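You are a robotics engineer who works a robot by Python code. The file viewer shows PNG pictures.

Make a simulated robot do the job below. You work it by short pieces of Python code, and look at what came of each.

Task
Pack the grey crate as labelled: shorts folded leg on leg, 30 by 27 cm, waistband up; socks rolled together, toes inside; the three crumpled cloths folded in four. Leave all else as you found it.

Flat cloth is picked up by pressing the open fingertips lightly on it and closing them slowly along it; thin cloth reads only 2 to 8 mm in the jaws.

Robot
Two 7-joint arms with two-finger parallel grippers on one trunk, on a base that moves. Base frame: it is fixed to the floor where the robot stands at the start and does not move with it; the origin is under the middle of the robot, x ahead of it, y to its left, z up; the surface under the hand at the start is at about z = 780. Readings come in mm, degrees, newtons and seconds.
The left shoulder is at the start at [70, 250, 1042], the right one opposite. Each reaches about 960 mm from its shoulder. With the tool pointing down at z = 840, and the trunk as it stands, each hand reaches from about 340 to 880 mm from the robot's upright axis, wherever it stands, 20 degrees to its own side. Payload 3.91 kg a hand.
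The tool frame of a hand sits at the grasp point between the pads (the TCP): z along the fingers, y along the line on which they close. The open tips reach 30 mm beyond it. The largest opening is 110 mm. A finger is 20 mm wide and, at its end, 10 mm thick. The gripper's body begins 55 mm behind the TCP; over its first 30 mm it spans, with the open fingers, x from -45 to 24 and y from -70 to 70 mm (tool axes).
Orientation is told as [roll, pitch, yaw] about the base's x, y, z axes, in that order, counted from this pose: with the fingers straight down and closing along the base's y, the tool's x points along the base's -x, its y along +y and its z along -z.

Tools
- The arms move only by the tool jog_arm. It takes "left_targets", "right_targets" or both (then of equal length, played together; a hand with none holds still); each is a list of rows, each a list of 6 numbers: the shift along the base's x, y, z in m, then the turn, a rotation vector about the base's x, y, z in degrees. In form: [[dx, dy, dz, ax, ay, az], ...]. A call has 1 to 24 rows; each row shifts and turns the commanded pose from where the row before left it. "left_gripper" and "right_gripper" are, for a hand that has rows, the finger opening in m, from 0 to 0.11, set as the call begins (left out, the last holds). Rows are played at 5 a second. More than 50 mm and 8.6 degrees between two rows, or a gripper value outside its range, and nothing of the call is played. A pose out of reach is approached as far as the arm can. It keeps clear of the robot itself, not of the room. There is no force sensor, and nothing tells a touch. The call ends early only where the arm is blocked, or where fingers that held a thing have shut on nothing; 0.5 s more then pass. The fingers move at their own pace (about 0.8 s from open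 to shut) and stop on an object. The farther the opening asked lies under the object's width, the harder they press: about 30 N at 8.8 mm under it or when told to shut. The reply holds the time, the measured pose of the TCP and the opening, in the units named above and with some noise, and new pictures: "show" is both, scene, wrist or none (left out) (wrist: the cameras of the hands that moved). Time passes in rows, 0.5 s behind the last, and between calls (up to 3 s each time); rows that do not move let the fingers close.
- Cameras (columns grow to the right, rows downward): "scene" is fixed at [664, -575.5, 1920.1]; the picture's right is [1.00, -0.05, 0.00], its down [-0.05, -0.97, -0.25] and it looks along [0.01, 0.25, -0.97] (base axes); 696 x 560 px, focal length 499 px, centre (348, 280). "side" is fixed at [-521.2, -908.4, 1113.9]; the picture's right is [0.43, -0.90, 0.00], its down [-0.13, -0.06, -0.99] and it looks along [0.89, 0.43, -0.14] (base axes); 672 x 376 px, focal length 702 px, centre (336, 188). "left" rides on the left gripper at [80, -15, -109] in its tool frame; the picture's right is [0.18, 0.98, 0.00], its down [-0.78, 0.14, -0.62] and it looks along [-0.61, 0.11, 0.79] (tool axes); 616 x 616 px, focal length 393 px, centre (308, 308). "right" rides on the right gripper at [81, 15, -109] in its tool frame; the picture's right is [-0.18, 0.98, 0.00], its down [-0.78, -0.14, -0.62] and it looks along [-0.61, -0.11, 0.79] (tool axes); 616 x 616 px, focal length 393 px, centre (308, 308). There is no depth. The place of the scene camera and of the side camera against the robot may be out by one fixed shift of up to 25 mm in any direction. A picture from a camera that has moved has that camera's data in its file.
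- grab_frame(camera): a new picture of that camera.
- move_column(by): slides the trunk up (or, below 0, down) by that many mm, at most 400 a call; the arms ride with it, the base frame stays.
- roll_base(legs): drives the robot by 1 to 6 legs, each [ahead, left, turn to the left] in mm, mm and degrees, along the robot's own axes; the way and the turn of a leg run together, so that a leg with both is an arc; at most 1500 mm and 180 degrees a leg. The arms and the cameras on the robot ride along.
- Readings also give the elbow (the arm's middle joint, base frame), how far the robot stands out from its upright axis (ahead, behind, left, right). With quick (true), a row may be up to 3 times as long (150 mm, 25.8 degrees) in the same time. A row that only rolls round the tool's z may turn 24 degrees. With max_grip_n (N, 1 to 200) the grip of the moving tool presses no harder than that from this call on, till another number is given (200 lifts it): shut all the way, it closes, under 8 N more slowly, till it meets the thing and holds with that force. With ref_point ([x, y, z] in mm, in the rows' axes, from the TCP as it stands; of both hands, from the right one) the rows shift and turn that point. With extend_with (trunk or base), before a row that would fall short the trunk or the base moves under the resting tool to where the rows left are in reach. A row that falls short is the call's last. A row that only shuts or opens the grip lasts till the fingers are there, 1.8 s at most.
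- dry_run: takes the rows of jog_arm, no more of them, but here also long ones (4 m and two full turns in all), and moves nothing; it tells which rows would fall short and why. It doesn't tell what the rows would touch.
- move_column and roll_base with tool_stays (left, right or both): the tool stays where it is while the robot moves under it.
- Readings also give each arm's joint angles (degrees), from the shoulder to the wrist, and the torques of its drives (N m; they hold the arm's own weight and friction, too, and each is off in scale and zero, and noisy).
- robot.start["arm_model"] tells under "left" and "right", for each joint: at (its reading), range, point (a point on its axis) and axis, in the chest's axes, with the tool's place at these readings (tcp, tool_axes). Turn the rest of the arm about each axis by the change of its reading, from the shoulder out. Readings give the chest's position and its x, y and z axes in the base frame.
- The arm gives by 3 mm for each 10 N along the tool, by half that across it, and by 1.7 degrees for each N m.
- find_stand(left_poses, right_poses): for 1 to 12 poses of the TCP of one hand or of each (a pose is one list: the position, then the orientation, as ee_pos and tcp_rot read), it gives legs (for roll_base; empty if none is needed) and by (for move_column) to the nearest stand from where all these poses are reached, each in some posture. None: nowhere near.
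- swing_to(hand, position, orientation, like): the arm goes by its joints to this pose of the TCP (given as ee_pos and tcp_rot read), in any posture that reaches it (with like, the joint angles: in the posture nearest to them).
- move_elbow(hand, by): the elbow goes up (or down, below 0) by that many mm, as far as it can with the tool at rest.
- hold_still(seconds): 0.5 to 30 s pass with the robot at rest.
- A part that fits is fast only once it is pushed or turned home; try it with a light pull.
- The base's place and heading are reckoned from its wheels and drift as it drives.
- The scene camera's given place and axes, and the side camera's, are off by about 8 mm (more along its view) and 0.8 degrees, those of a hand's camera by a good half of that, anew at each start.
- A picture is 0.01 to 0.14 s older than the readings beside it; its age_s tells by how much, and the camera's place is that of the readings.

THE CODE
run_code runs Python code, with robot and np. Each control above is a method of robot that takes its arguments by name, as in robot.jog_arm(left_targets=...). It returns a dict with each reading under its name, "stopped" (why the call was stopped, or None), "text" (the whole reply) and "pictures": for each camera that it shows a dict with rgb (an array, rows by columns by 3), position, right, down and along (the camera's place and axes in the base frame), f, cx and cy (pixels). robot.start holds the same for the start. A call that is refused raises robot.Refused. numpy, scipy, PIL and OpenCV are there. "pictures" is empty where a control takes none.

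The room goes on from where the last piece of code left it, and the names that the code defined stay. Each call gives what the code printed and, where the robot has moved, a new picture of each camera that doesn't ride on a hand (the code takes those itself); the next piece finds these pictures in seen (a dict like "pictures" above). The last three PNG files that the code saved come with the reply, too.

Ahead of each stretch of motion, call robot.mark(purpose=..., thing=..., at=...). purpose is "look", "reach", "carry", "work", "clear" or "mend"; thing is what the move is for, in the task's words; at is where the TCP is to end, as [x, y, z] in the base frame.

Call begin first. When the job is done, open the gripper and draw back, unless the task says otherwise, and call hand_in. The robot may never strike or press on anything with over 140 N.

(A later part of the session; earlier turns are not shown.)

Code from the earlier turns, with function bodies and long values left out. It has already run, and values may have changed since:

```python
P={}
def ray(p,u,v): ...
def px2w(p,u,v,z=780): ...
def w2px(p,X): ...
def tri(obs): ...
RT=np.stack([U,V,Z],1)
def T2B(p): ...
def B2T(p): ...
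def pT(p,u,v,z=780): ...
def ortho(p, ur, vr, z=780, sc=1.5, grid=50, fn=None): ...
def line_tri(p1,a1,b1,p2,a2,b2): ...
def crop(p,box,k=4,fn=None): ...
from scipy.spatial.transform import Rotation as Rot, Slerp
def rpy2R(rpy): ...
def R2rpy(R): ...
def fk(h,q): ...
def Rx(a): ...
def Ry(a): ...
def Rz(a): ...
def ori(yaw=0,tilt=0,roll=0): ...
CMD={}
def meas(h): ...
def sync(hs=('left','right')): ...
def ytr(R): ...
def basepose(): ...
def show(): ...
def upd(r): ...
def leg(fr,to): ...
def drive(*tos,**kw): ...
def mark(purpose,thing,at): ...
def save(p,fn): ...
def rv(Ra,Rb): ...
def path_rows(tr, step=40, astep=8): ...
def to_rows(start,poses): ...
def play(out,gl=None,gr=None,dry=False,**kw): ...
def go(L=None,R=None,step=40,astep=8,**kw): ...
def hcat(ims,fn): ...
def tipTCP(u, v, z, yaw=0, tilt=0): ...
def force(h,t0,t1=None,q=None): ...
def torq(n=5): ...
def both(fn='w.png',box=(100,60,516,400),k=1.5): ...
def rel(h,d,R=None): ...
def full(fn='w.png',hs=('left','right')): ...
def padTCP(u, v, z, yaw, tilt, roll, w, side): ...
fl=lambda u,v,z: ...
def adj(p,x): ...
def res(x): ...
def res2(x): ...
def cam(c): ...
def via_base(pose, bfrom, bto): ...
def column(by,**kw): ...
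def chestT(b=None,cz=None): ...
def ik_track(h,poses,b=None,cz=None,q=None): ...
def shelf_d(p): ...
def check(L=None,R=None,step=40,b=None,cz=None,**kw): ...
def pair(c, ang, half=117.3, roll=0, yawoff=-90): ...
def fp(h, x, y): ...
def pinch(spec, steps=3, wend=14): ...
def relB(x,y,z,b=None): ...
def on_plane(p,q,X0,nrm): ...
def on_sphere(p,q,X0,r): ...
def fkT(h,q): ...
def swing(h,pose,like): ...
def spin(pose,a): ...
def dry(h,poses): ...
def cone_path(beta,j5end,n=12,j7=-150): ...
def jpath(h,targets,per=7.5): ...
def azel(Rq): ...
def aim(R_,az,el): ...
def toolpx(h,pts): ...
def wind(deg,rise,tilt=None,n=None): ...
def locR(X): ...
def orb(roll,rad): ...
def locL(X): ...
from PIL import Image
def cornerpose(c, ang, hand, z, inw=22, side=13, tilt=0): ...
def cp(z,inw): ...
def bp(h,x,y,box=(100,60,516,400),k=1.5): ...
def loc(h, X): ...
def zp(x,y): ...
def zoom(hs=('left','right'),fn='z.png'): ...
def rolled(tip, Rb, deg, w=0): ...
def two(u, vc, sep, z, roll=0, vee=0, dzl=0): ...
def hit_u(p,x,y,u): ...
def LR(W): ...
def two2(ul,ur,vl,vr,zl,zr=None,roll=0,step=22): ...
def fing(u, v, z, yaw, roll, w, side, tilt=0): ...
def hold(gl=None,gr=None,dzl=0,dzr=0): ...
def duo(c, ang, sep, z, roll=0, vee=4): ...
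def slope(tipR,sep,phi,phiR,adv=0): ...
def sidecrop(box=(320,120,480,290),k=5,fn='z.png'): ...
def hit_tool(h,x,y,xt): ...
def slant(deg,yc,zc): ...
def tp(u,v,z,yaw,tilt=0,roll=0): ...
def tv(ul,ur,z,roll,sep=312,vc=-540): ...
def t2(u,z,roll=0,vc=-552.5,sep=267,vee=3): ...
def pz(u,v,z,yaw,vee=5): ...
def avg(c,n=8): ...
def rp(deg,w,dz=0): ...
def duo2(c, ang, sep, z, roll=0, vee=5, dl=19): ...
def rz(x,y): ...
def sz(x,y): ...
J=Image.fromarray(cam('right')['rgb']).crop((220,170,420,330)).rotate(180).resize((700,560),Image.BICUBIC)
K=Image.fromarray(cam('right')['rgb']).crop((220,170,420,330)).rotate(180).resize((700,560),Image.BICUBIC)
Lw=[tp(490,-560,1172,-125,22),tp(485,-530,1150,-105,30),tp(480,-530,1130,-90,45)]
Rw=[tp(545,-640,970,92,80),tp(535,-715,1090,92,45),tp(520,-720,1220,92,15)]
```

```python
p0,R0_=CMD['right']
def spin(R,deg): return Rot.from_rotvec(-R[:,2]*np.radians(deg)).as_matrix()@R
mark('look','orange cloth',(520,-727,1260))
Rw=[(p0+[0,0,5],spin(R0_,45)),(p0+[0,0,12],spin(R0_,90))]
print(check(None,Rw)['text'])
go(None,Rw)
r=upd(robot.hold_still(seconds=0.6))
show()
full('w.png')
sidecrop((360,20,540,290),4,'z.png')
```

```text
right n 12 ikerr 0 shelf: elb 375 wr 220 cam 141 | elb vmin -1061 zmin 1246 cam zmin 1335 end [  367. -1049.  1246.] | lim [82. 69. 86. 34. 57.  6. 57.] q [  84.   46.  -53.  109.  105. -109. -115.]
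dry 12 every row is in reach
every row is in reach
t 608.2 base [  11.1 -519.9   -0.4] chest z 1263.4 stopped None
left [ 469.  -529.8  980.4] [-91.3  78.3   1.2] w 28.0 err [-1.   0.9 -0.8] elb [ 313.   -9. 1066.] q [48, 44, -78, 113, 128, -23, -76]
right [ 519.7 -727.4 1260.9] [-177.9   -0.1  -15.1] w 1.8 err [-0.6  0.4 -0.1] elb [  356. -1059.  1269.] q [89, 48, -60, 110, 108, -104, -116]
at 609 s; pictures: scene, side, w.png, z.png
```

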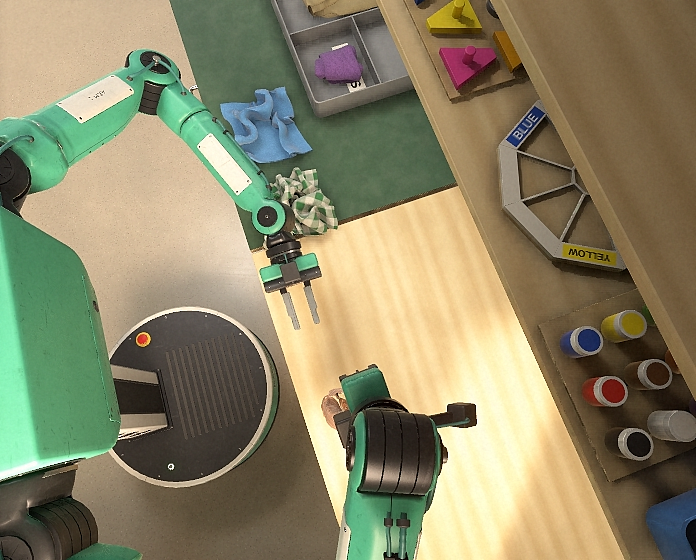

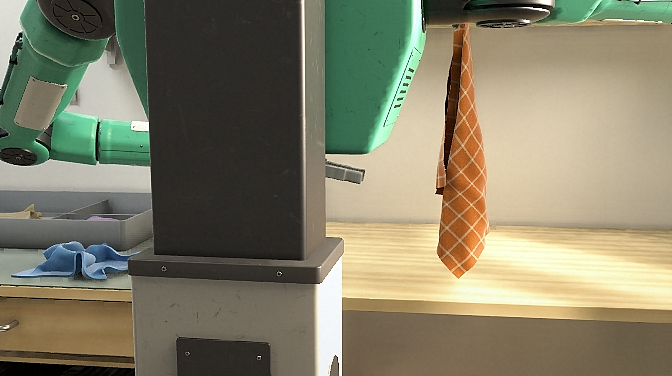

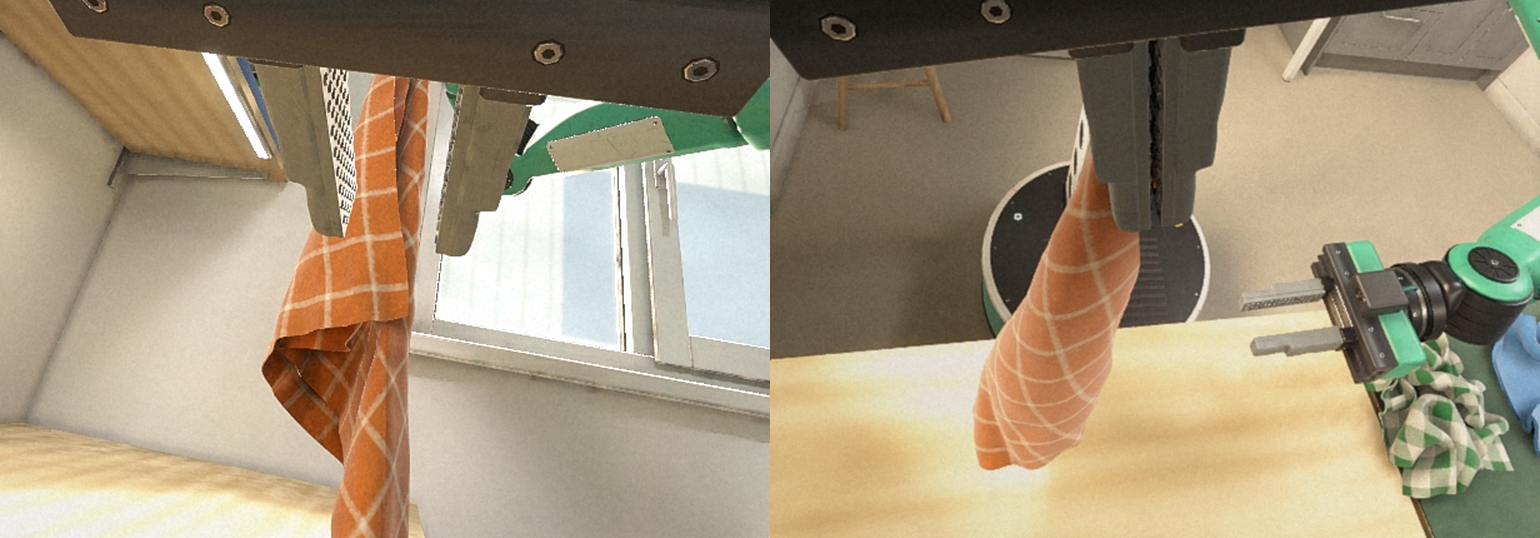

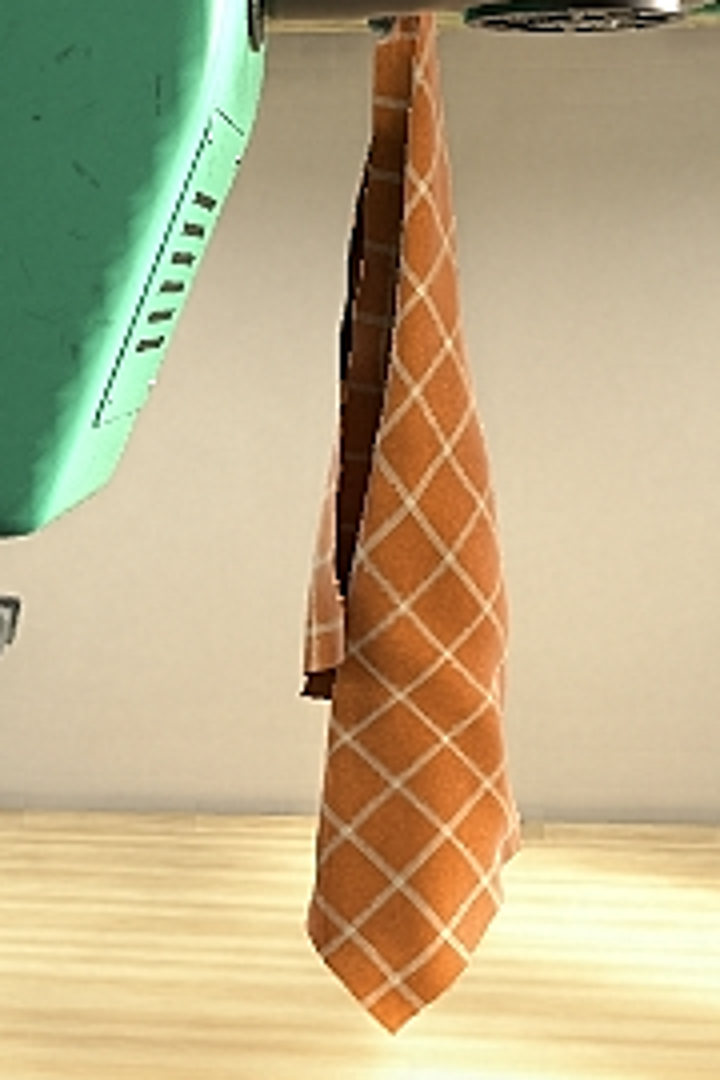

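```python
A=avg('left',4);B=(255*(A/255)**0.75).astype(np.uint8)
J=Image.fromarray(B).crop((270,60,420,280)).rotate(180).resize((675,990),Image.BICUBIC)
A=avg('side',8);B=(255*(A/255)**0.6).astype(np.uint8)
I=Image.fromarray(B).crop((420,120,495,230)).resize((675,990),Image.BICUBIC)
hcat([I,J],'z.png')
def sc_(x,y): return 360+x/4-.5-4.0,20+y/4-.5+1.0
for nm,a,b in (('corner',(408,317),(343,665)),('line1',(406,285),(343,628)),('bottomedge',(350,324),(307,672)),('b2',(277,340),(303,695)),('inner',(347,349),(330,698))):
    X,r=tri([(P['left'],*fp('left',*a)),(P['side'],*sc_(*b))]);print(nm,B2T(X).round(1),r)
```

```text
corner [ 461.6 -703.3  962.2] [array([ 0.1, -2.9]), array([-0.1, -1.2])]
line1 [ 465.4 -702.7  978.7] [array([ 0.1, -4.4]), array([-0.3, -1.8])]
bottomedge [ 492.4 -687.8  952.9] [array([ 0. , -0.4]), array([ 0. , -0.1])]
b2 [ 529.3 -685.6  937.7] [array([ 0.1, -1.1]), array([-0. , -0.4])]
inner [ 492.7 -698.   941.1] [array([0. , 0.2]), array([0. , 0.1])]
at 609 s; pictures: z.png
```

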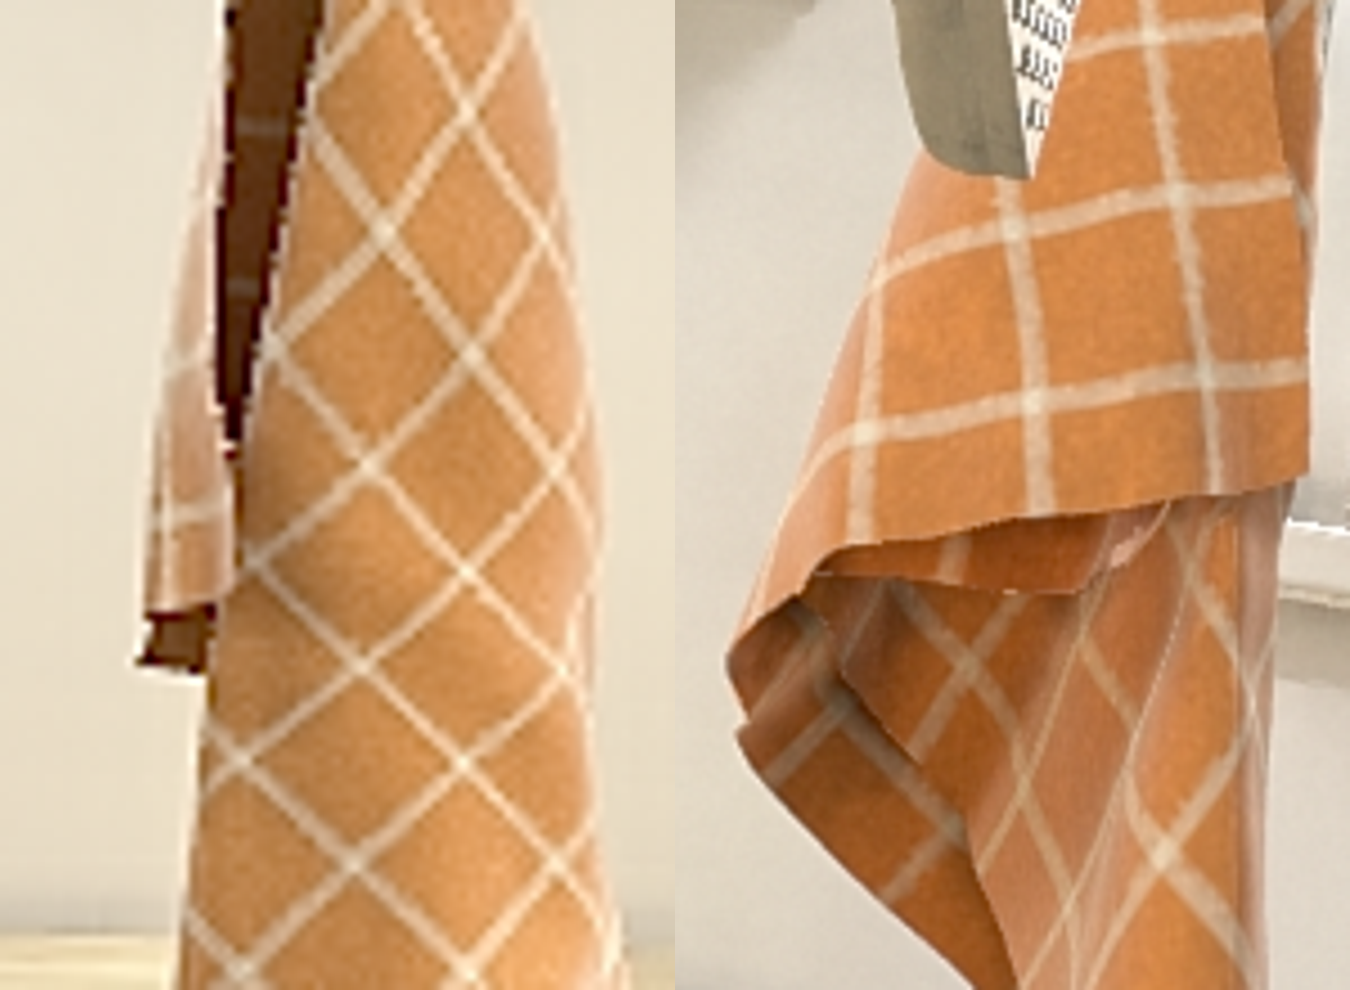

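```python
mark('reach','orange cloth',(510,-580,1025))
Rw=[(p0+[20,5,12],spin(R0_,55)),(p0+[45,10,12],spin(R0_,20))]
Lw=[tp(490,-575,995,-78,78),tp(512,-595,1018,-65,78)]
print(check(Lw,Rw)['text'])
go(Lw,Rw)
r=upd(robot.hold_still(seconds=0.6))
show()
full('w.png')
sidecrop((360,20,540,290),4,'z.png')
```

```text
left n 10 ikerr 0 shelf: elb 324 wr 365 cam 416 | elb vmin -62 zmin 1073 cam zmin 930 end [ 421.  -62. 1215.] | lim [ 87.  57.  30.  23.  24.  86. 100.] q [  83.   34. -117.  121.  140.   29.  -64.]
right n 10 ikerr 0 shelf: elb 370 wr 175 cam 133 | elb vmin -1057 zmin 1271 cam zmin 1347 end [  372. -1042.  1291.] | lim [77. 68. 80. 35. 57. 11. 62.] q [  93.   45.  -67.  101.  107. -101.  -51.]
dry 10 every row is in reach
every row is in reach
t 612.6 base [  11.1 -519.9   -0.4] chest z 1261.9 stopped None
left [ 498.6 -568.3 1023.3] [-65.8  78.2   0.5] w 28.0 err [-1.   0.1 -0.9] elb [ 418.  -57. 1207.] q [82, 35, -116, 122, 142, 28, -67]
right [ 564.7 -716.9 1261. ] [113.   13.9  -5.4] w 1.8 err [-0.6  0.8  0. ] elb [  371. -1044.  1293.] q [94, 46, -68, 102, 107, -101, -51]
at 614 s; pictures: scene, side, w.png, z.png
```

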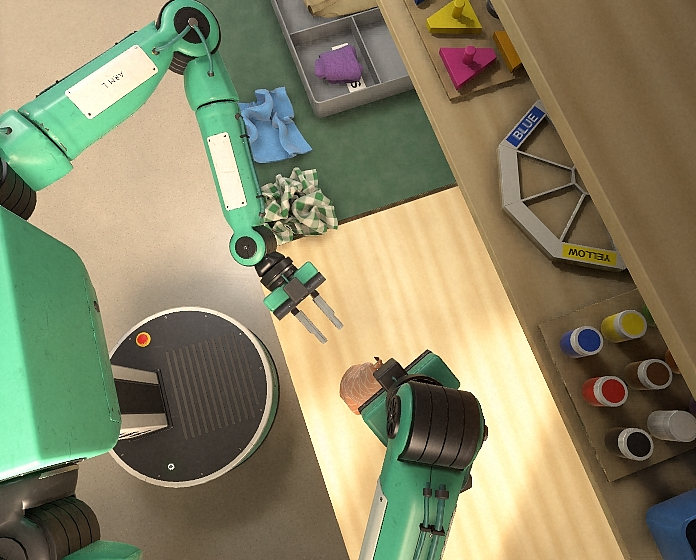

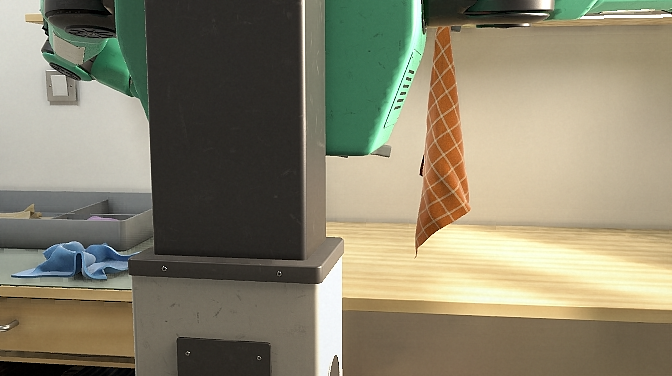

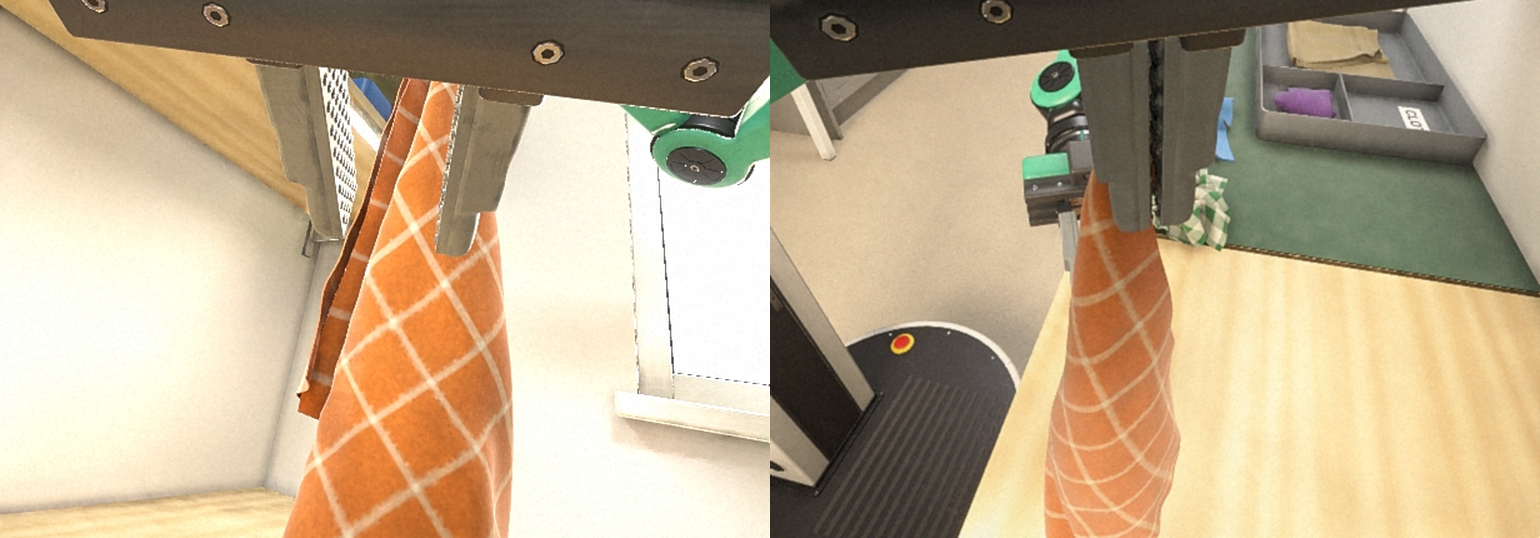

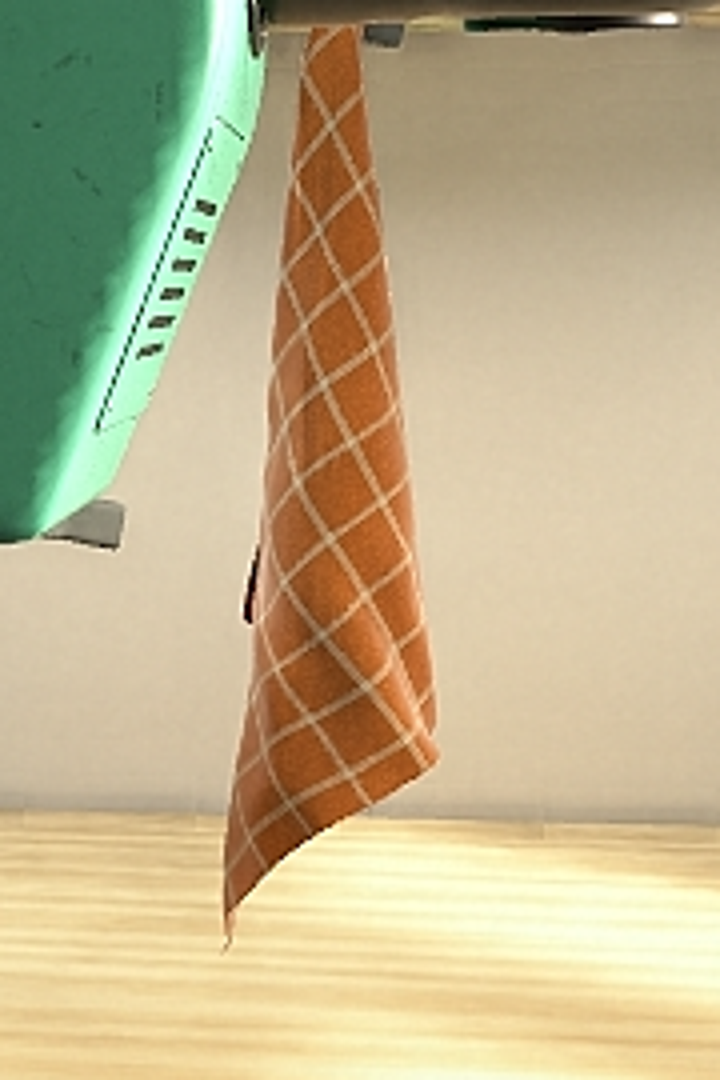

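```python
A=avg('left',4);B=(255*(A/255)**0.75).astype(np.uint8)
J=Image.fromarray(B).crop((310,70,410,230)).rotate(180).resize((625,1000),Image.BICUBIC)
A=avg('side',8);B=(255*(A/255)**0.6).astype(np.uint8)
I=Image.fromarray(B).crop((405,130,455,210)).resize((625,1000),Image.BICUBIC)
hcat([I,J],'z.png')
for nm,a,b in (('corner',(308,393),(247,622)),('c2',(298,411),(247,622)),('c3',(309,378),(245,595))):
    X,r=tri([(P['left'],*fp('left',*a)),(P['side'],*sc_(*b))]);print(nm,B2T(X).round(1),r,loc('left',B2T(X)))
```

```text
corner [ 574.2 -658.6  962.3] [array([-0.5,  4.6]), array([0.1, 1.2])] [ 36.5  30.9 123.8]
c2 [ 577.6 -658.4  958.2] [array([-1.5, 12. ]), array([0. , 3.1])] [ 40.2  34.  125.8]
c3 [ 575.4 -657.8  971.5] [array([-1.1, 11.1]), array([0.2, 3. ])] [ 27.6  32.3 121.7]
at 616 s; pictures: z.png
```

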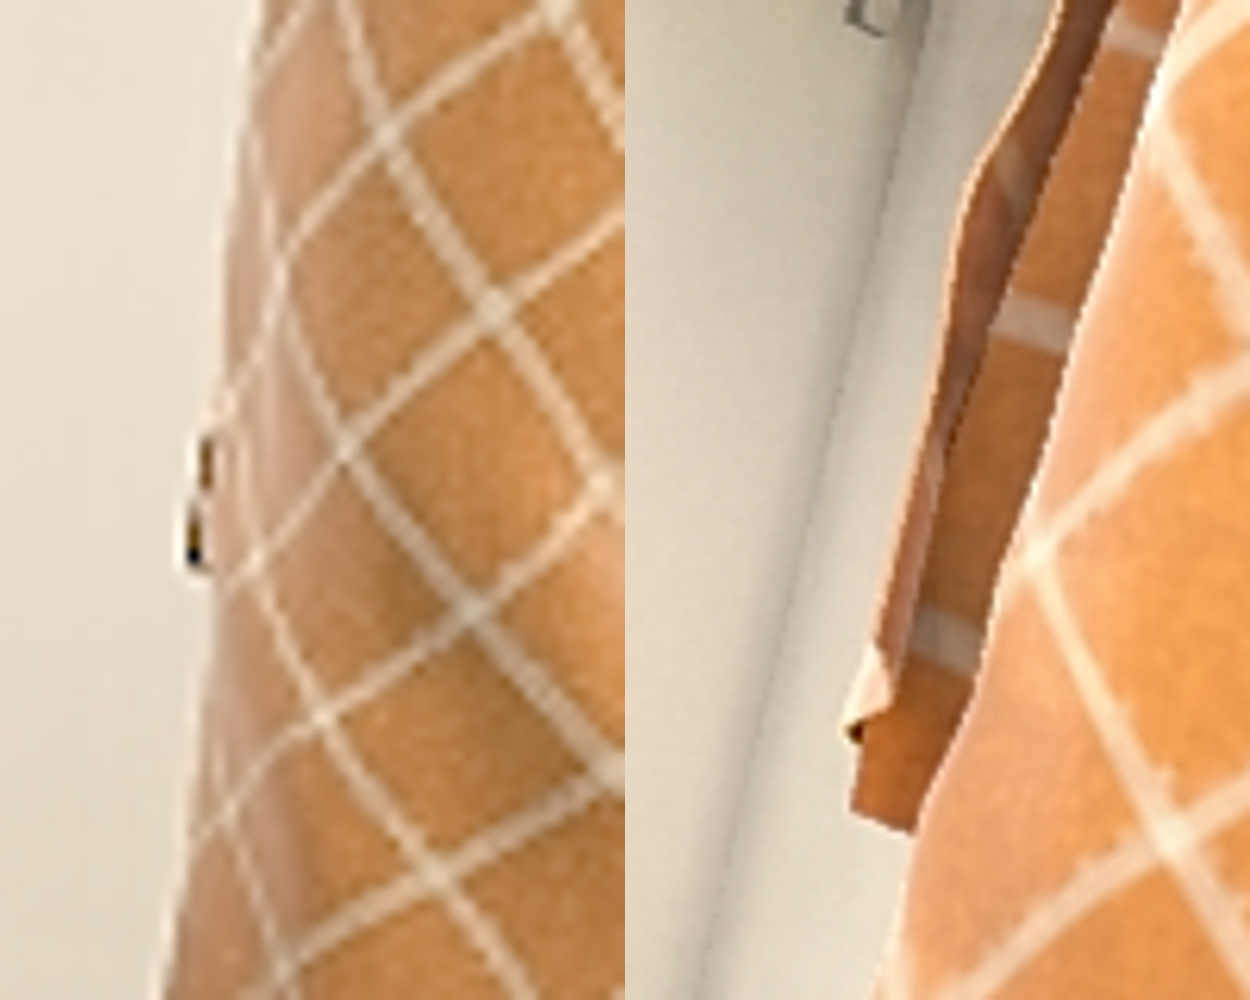

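```python
dL=np.array([np.cos(np.radians(-65)),np.sin(np.radians(-65)),0]);nL=np.array([-dL[1],dL[0],0])
def hit_pl(p,x,y,P0,n):
    o=B2T(p['position']);d=RT.T@ray(p,x,y);return o+d*((np.array(P0)-o)@n)/(d@n)
C=np.array([574.2,-658.6,962.3])
def lz(x,y): return 410-(x-625)/6.25-.5,230-y/6.25-.5
for x,y in ((890,705),(875,650),(905,530),(940,330),(975,700),(1010,560),(1075,330)):
    X=hit_pl(P['left'],*lz(x,y),C,dL);print(x,y,X.round(1),'n',((X-C)@nL).round(1))
E=hit_pl(P['left'],*lz(905,530),C,dL)
T_=E+nL*4-dL*16;T_[2]=982
print(T_)
go([tp(*(T_-dL*25+[0,0,8]),-65,78),tp(*T_,-65,78)],None,step=25,gl=18)
show()
J=Image.fromarray(cam('left')['rgb']).crop((230,150,400,310)).rotate(180).resize((850,800),Image.BICUBIC);J.save('w.png')
sidecrop((380,130,470,210),9,'z.png')
```

```text
890 705 [ 572.8 -659.2  960.8] n -1.5
875 650 [ 575.  -658.2  964.8] n 0.8
905 530 [ 574.7 -658.4  974.8] n 0.5
940 330 [ 575.4 -658.   992.1] n 1.4
975 700 [ 566.3 -662.3  962.5] n -8.8
1010 560 [ 565.7 -662.5  974. ] n -9.3
1075 330 [ 564.2 -663.3  994.2] n -11.0
[ 571.5 -642.2  982. ]
t 617.8 base [  11.1 -519.9   -0.4] chest z 1261.9 stopped None
left [ 558.2 -615.2  987.6] [-66.   78.1   0.6] w 17.9 err [-0.9  0.4 -0.6] elb [ 437. -106. 1172.] q [77, 27, -111, 107, 137, 22, -62]
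right [ 564.7 -717.  1261. ] [113.   13.9  -5.4] w 1.8 err [-0.6  0.7  0. ] elb [  371. -1044.  1293.] q [94, 46, -68, 102, 107, -101, -51]
at 618 s; pictures: scene, side, w.png, z.png
```

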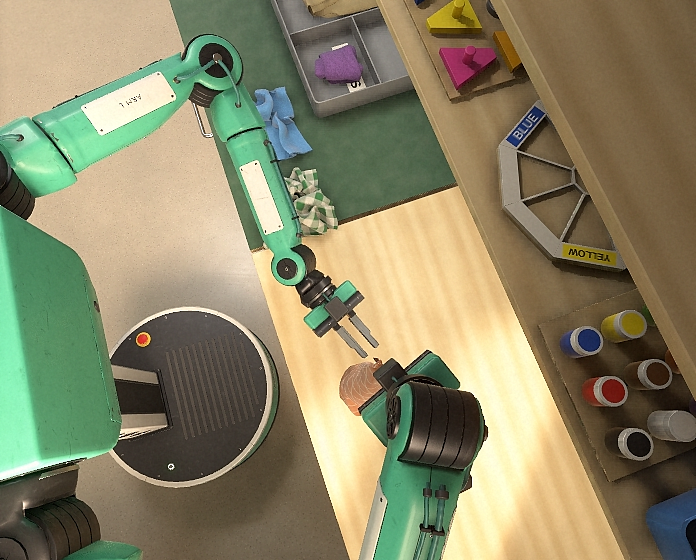

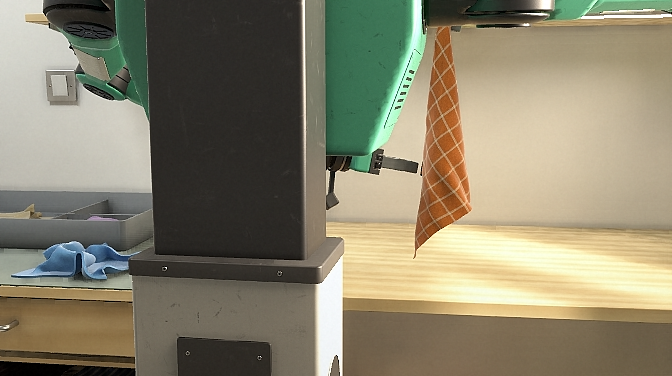

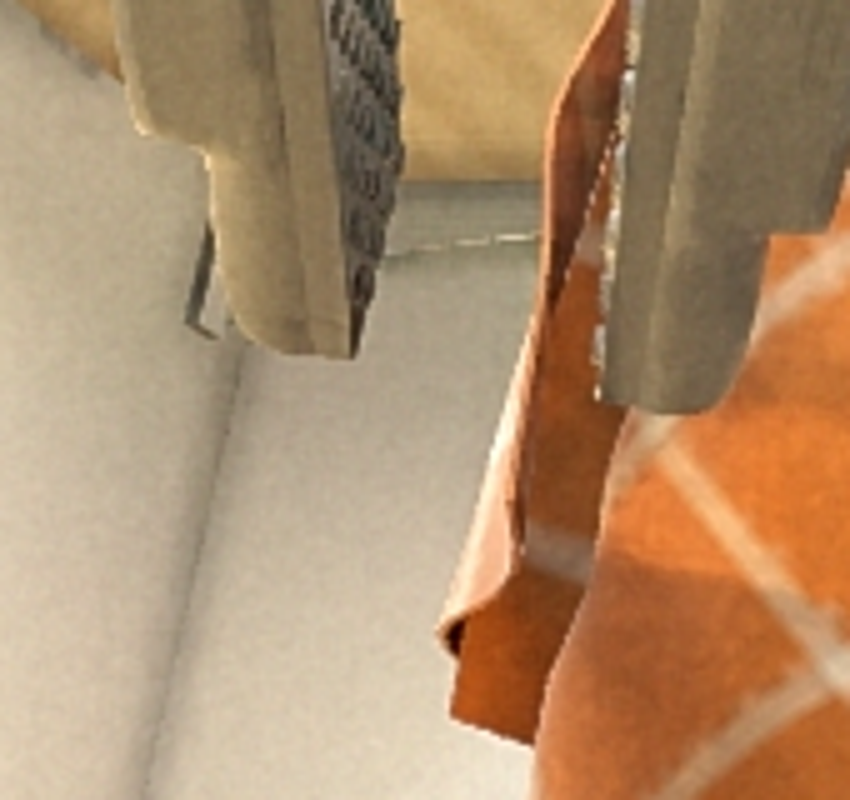

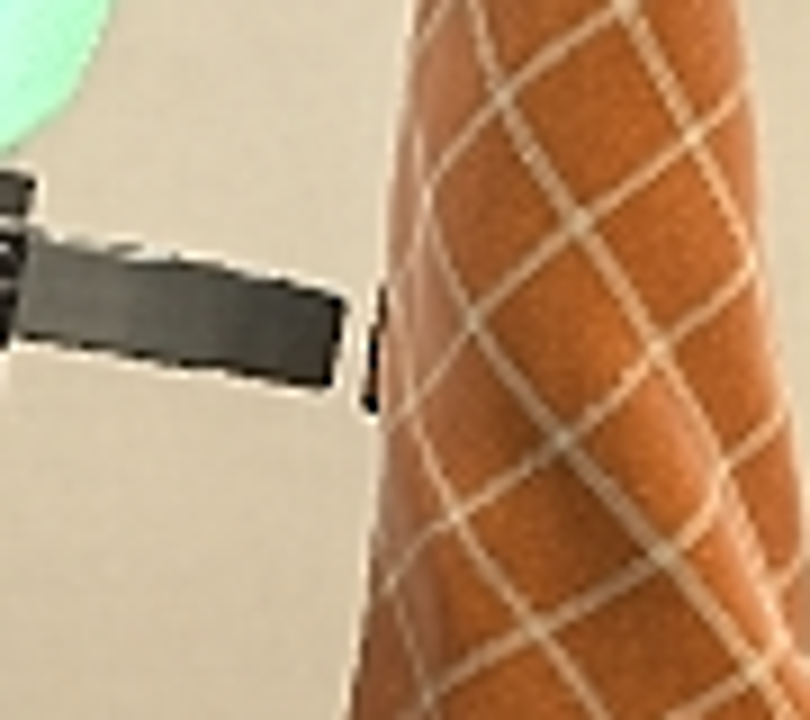

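```python
T2_=T_+dL*30+nL*0.5+[0,0,-1]
go([tp(*T2_,-65,78)],None,step=12)
J=Image.fromarray(cam('left')['rgb']).crop((230,150,400,310)).rotate(180).resize((765,720),Image.BICUBIC)
hold(0,None)
show()
K=Image.fromarray(cam('left')['rgb']).crop((230,150,400,310)).rotate(180).resize((765,720),Image.BICUBIC)
hcat([J,K],'w.png')
```

```text
t 619.8 base [  11.1 -519.9   -0.4] chest z 1261.8 stopped None
left [ 571.6 -643.1  986.1] [-65.9  78.    0.6] w 1.8 err [-0.7 -0.5 -1.1] elb [ 448. -134. 1172.] q [77, 23, -111, 103, 138, 22, -61]
right [ 565.1 -717.4 1260.8] [113.   13.9  -5.4] w 1.8 err [-0.2  0.3 -0.2] elb [  371. -1044.  1293.] q [94, 46, -68, 102, 107, -101, -51]
at 620 s; pictures: scene, side, w.png
```

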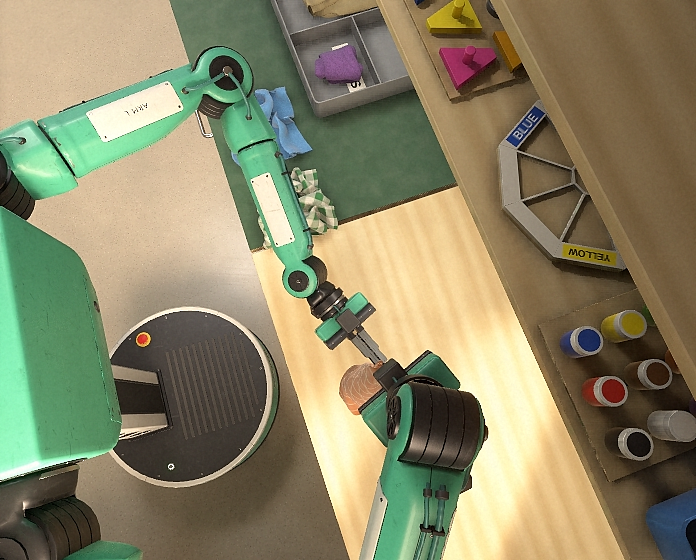

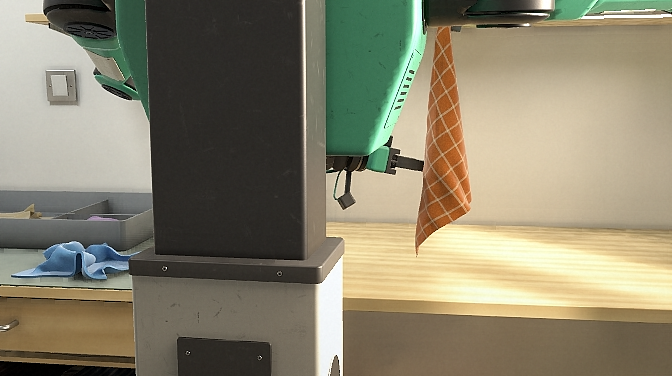

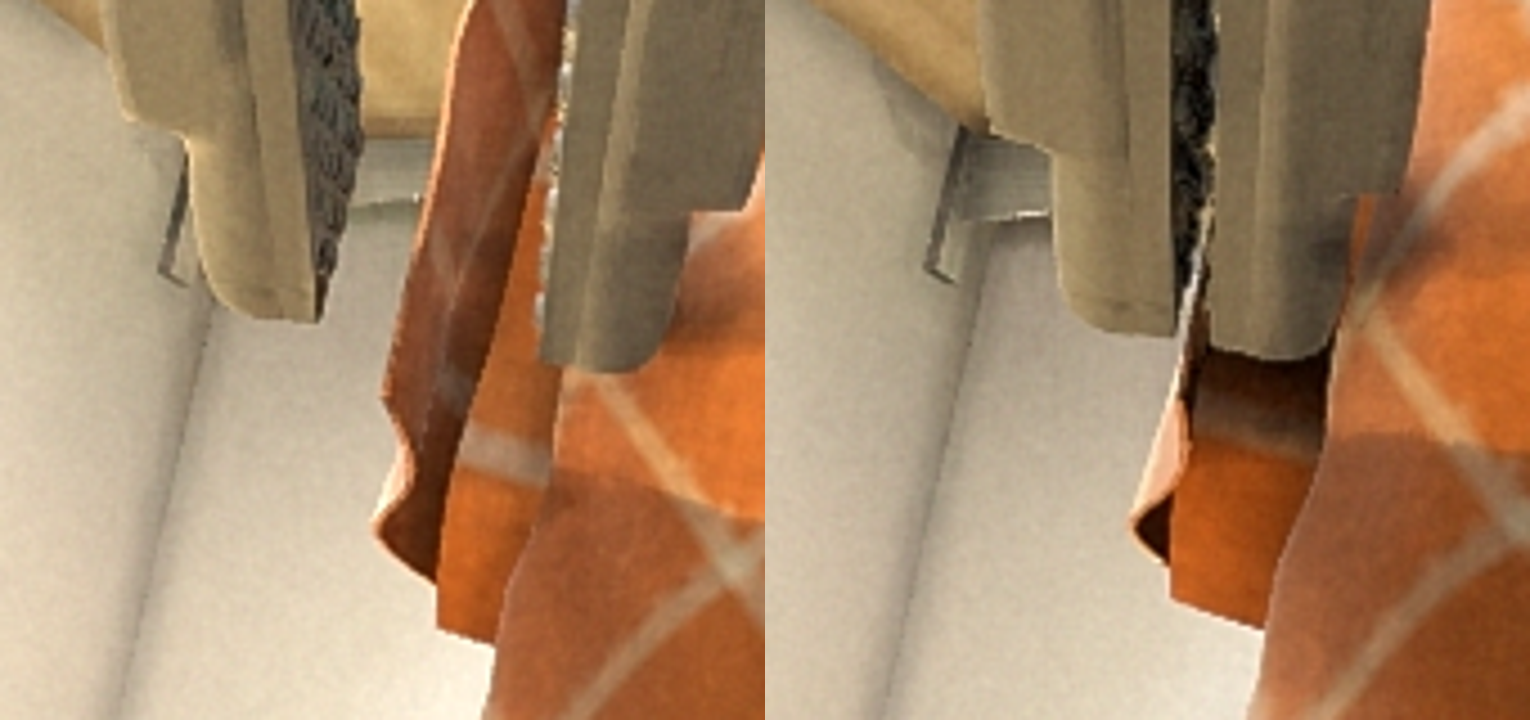

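```python
Lw=[tp(575,-625,1005,-92,72),tp(555,-560,1060,-90,50),tp(540,-480,1115,-90,22),two(520,-540,275,1125,0,4)[0]]
Rw=[tp(560,-712,1232,104,14),tp(550,-708,1225,94,12),tp(535,-700,1185,90,8),two(520,-540,275,1125,0,4)[1]]
for a,b in zip(Lw,Rw): print(np.linalg.norm((a[0]+a[1][:,2]*30)-(b[0]+b[1][:,2]*30)).round(),end=' ')
print(np.linalg.norm((CMD['left'][0]+CMD['left'][1][:,2]*30)-(CMD['right'][0]+CMD['right'][1][:,2]*30)))
print(check(Lw,Rw,step=32)['text'])
```

```text
244.0 222.0 231.0 275.0 255.05976101427365
left n 14 ikerr 0 shelf: elb 319 wr 193 cam 208 | elb vmin -115 zmin 1112 cam zmin 942 end [ 375.  -59. 1438.] | lim [ 48.  49.  30.  31.  33.  44. 105.] q [ 122.   35. -117.  113.  114.  -71.  -21.]
right n 14 ikerr 0 shelf: elb 358 wr 169 cam 148 | elb vmin -1044 zmin 1271 cam zmin 1258 end [  384. -1030.  1271.] | lim [ 74.  66.  69.  30.  55.  12. 123.] q [ 91.  43. -78. 114.  97. -97. -19.]
dry 14 every row is in reach
every row is in reach
at 620 s; pictures: scene, side
```

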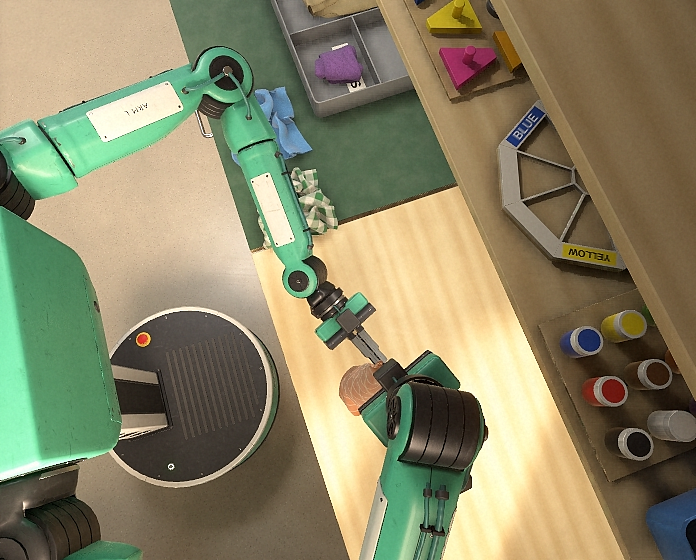

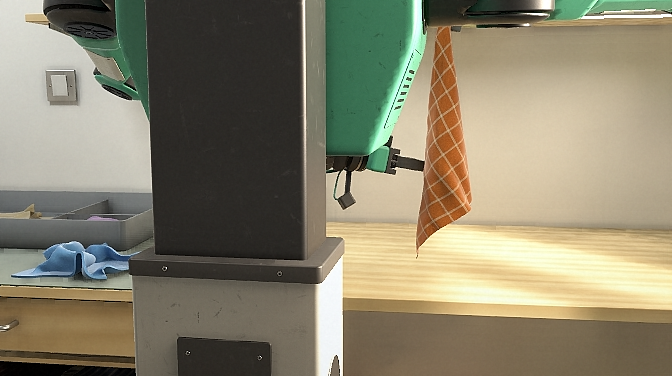

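```python
mark('carry','orange cloth',(520,-550,1155))
Lw[-1]=two(500,-550,286,1125,0,4)[0];Rw[-1]=two(500,-550,286,1125,0,4)[1]
go(Lw,Rw,step=32)
show()
full('w.png')
sidecrop((300,40,520,290),4,'z.png')
```

```text
t 623.7 base [  11.1 -519.9   -0.4] chest z 1262.5 stopped None
left [ 498.2 -404.3 1154.9] [-90.    4.3  -0.2] w 1.6 err [-1.8  0.6 -0. ] elb [ 370.  -53. 1439.] q [123, 36, -116, 117, 114, -70, -18]
right [ 499.2 -694.5 1154.5] [90.   4.1 -0.1] w 1.8 err [-0.8  0.6 -0.4] elb [  367. -1048.  1272.] q [91, 46, -77, 119, 98, -97, -17]
at 625 s; pictures: scene, side, w.png, z.png
```

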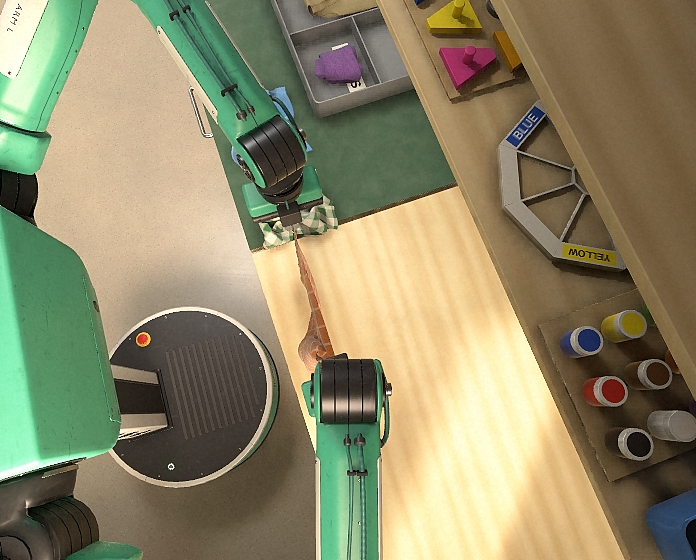

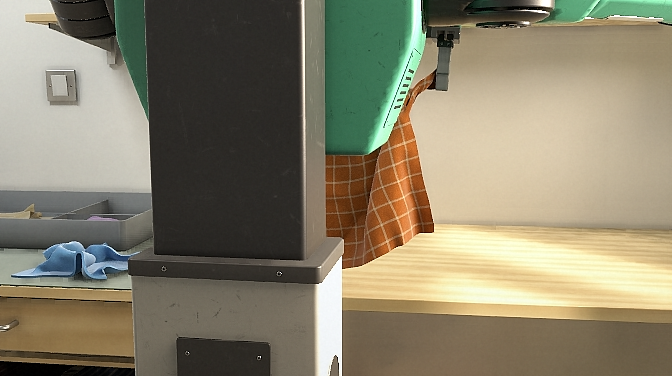

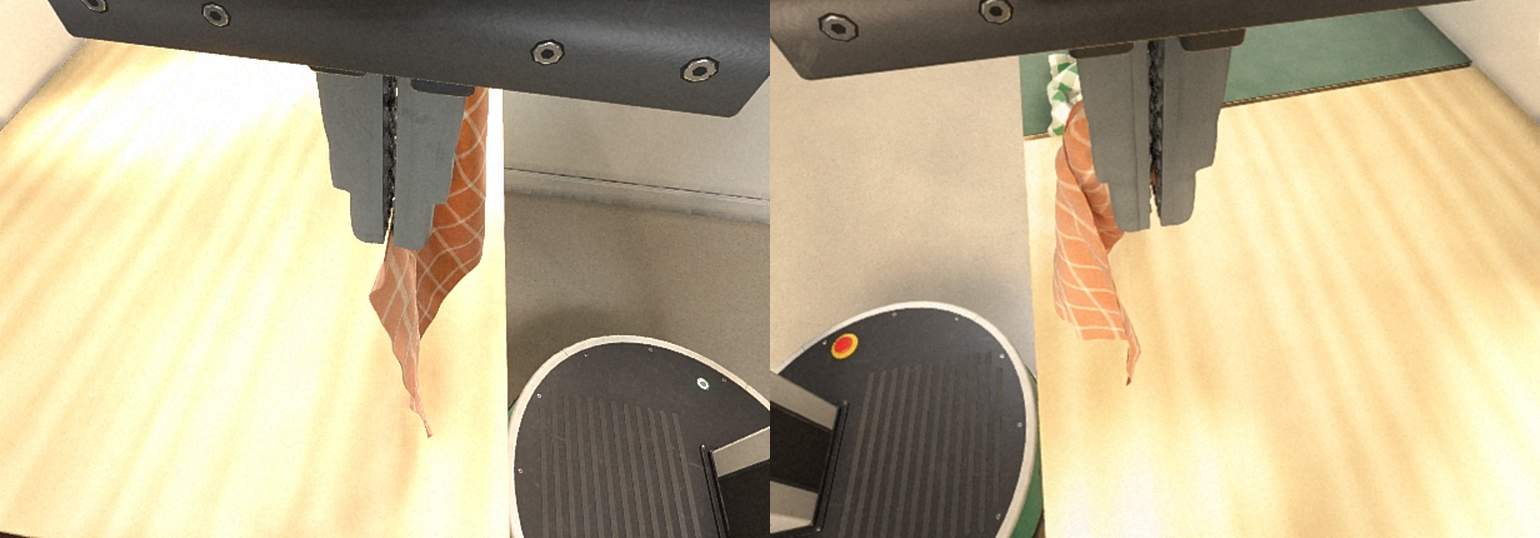

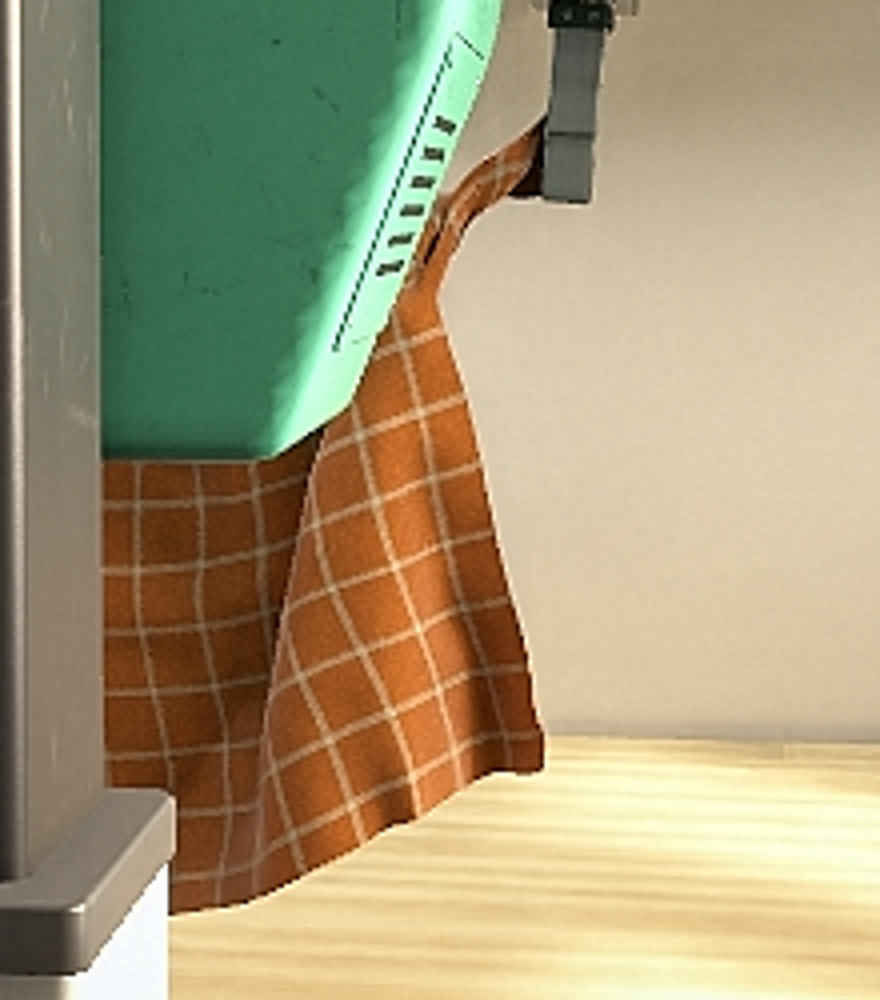

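```python
def rpose(u,v,z,roll,yw):
    R=Rz(yw)@Ry(-roll)@ori(90,0);return np.array([u,v,z])-R[:,2]*30,R
def lp_(u,z,v=-402,roll=0): return tp(u,v,z,-90,4,roll)
for rl,yw in ((45,45),(60,45),(70,55),(60,60)):
    print(rl,yw,check([lp_(480,1125),lp_(400,1120),lp_(378,1062)],[rpose(480,-695,1135,rl*.7,yw*.6),rpose(400,-697,1130,rl,yw),rpose(378,-697,1070,rl,yw)],step=35)['text'])
```

```text
left n 11 ikerr 0 shelf: elb 371 wr 245 cam 245 | elb vmin -55 zmin 1435 cam zmin 1195 end [ 369.  -50. 1435.] | lim [ 43.  58.  26.   7.  51.  45. 154.] q [ 123.   36. -121.  137.  102.  -61.    2.]
right n 11 ikerr 0 shelf: elb 382 wr 264 cam 251 | elb vmin -1162 zmin 1236 cam zmin 1168 end [  161. -1162.  1236.] | lim [ 80.  67.  66. -13.  70.  20. 119.] q [ 70.  80. -81. 157.  51. -52. -49.]
dry 11 right hand would fall short: row 7, 8, 9, 10, 11 (row 7: joint 4 at its end (1 is at the shoulder); short by 8.0 mm and 2.0 degrees; the last pose is in reach with the trunk moved by 200.0 mm; with extend_with the robot looks for a place from which the rows are in reach)
45 45 right hand would fall short: row 7, 8, 9, 10, 11 (row 7: joint 4 at its end (1 is at the shoulder); short by 8.0 mm and 2.0 degrees; the last pose is in reach with the trunk moved by 200.0 mm; with extend_with the robot looks for a place from which the rows are in reach)
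left n 13 ikerr 0 shelf: elb 371 wr 245 cam 245 | elb vmin -55 zmin 1435 cam zmin 1195 end [ 369.  -50. 1435.] | lim [ 43.  58.  26.   7.  51.  45. 154.] q [ 123.   36. -121.  137.  102.  -61.    2.]
right n 13 ikerr 0 shelf: elb 383 wr 266 cam 253 | elb vmin -1170 zmin 1244 cam zmin 1140 end [  107. -1170.  1247.] | lim [ 80.  59.  59. -13.  71.  20. 125.] q [ 61.  88. -88. 157.  19. -32. -35.]
dry 13 right hand would fall short: row 7, 8, 9, 10, 11, 12, 13 (row 7: joint 4 at its end (1 is at the shoulder); short by 3.0 mm and 3.0 degrees; the last pose is in reach with the trunk moved by 150.0 mm; with extend_with the robot looks for a place from which the rows are in reach)
60 45 right hand would fall short: row 7, 8, 9, 10, 11, 12, 13 (row 7: joint 4 at its end (1 is at the shoulder); short by 3.0 mm and 3.0 degrees; the last pose is in reach with the trunk moved by 150.0 mm; with extend_with the robot looks for a place from which the rows are in reach)
left n 14 ikerr 0 shelf: elb 370 wr 244 cam 245 | elb vmin -56 zmin 1435 cam zmin 1195 end [ 369.  -50. 1435.] | lim [ 43.  58.  26.   7.  51.  45. 154.] q [ 123.   36. -121.  137.  102.  -61.    2.]
right n 14 ikerr 0 shelf: elb 384 wr 266 cam 252 | elb vmin -1171 zmin 1240 cam zmin 1118 end [   80. -1171.  1257.] | lim [ 80.  54.  45.  -8.  71.  21. 103.] q [  69.   92. -102.  151.    1.   -8.  -28.]
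dry 14 right hand would fall short: row 8, 9, 10, 11, 12, 13, 14 (row 8: joint 4 at its end (1 is at the shoulder); short by 6.0 mm and 7.0 degrees; the last pose is in reach with the trunk moved by 100.0 mm; with extend_with the robot looks for a place from which the rows are in reach)
70 55 right hand would fall short: row 8, 9, 10, 11, 12, 13, 14 (row 8: joint 4 at its end (1 is at the shoulder); short by 6.0 mm and 7.0 degrees; the last pose is in reach with the trunk moved by 100.0 mm; with extend_with the robot looks for a place from which the rows are in reach)
left n 13 ikerr 0 shelf: elb 371 wr 245 cam 245 | elb vmin -55 zmin 1435 cam zmin 1195 end [ 369.  -50. 1435.] | lim [ 43.  58.  26.   7.  51.  45. 154.] q [ 123.   36. -121.  137.  102.  -61.    2.]
right n 13 ikerr 0 shelf: elb 384 wr 266 cam 251 | elb vmin -1171 zmin 1243 cam zmin 1140 end [   93. -1171.  1257.] | lim [80. 57. 62. -6. 70. 21. 81.] q [ 63.  90. -85. 150.  67. -19. -86.]
dry 13 right hand would fall short: row 8, 9, 10, 11, 12, 13 (row 8: joint 4 at its end (1 is at the shoulder); short by 16.0 mm and 6.0 degrees; the last pose is in reach with the trunk moved by 100.0 mm; with extend_with the robot looks for a place from which the rows are in reach)
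60 60 right hand would fall short: row 8, 9, 10, 11, 12, 13 (row 8: joint 4 at its end (1 is at the shoulder); short by 16.0 mm and 6.0 degrees; the last pose is in reach with the trunk moved by 100.0 mm; with extend_with the robot looks for a place from which the rows are in reach)
at 627 s; pictures: scene, side
```

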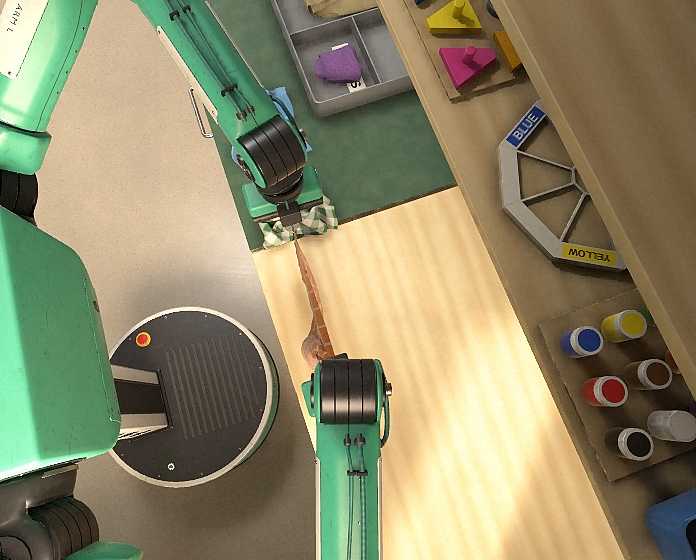

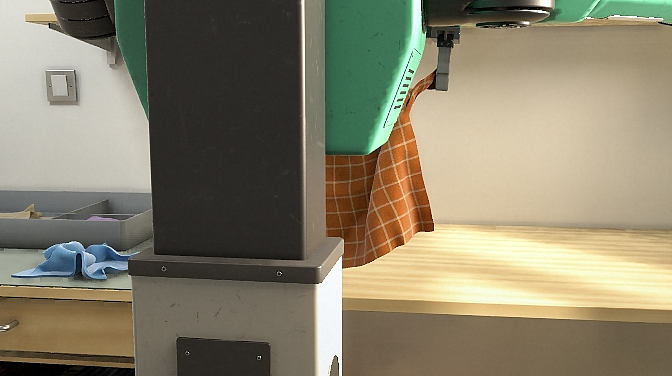

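```python
Lw=[lp_(490,1125,-404),lp_(485,1125,-400)];Rw=[rpose(490,-694,1135,35,25),rpose(485,-696,1140,70,50)]
print(check(Lw,Rw,step=35)['text'])
go(Lw,Rw,step=35)
show()
full('w.png')
sidecrop((300,40,520,290),4,'z.png')
```

```text
left n 12 ikerr 0 shelf: elb 370 wr 244 cam 244 | elb vmin -56 zmin 1439 cam zmin 1258 end [ 365.  -47. 1440.] | lim [ 46.  58.  31.  25.  51.  45. 154.] q [ 124.   37. -116.  119.  113.  -70.  -17.]
right n 12 ikerr 0 shelf: elb 382 wr 265 cam 251 | elb vmin -1164 zmin 1237 cam zmin 1188 end [  150. -1164.  1239.] | lim [ 80.  65.  69.  -0.  71.  20. 113.] q [ 69.  82. -78. 142.  52. -19. -59.]
dry 12 right hand would fall short: row 9 (row 9: joint 4 at its end (1 is at the shoulder); short by 3.0 mm and 4.0 degrees; another posture of the arm reaches the last pose; with extend_with the robot looks for a place from which the rows are in reach)
right hand would fall short: row 9 (row 9: joint 4 at its end (1 is at the shoulder); short by 3.0 mm and 4.0 degrees; another posture of the arm reaches the last pose; with extend_with the robot looks for a place from which the rows are in reach)
t 629.6 base [  11.1 -519.9   -0.4] chest z 1262.5 stopped None
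left [ 487.2 -400.4 1154. ] [-90.    4.5  -0.3] w 1.6 err [ 2.2 -2.5 -0.9] elb [ 364.  -47. 1438.] q [123, 37, -116, 119, 113, -70, -17]
right [ 473.7 -707.6 1155.5] [125.6   2.  -49.7] w 1.8 err [ 6.8 10.   5.2] elb [  228. -1141.  1238.] q [78, 70, -73, 144, 60, -57, -44]
at 630 s; pictures: scene, side, w.png, z.png
```

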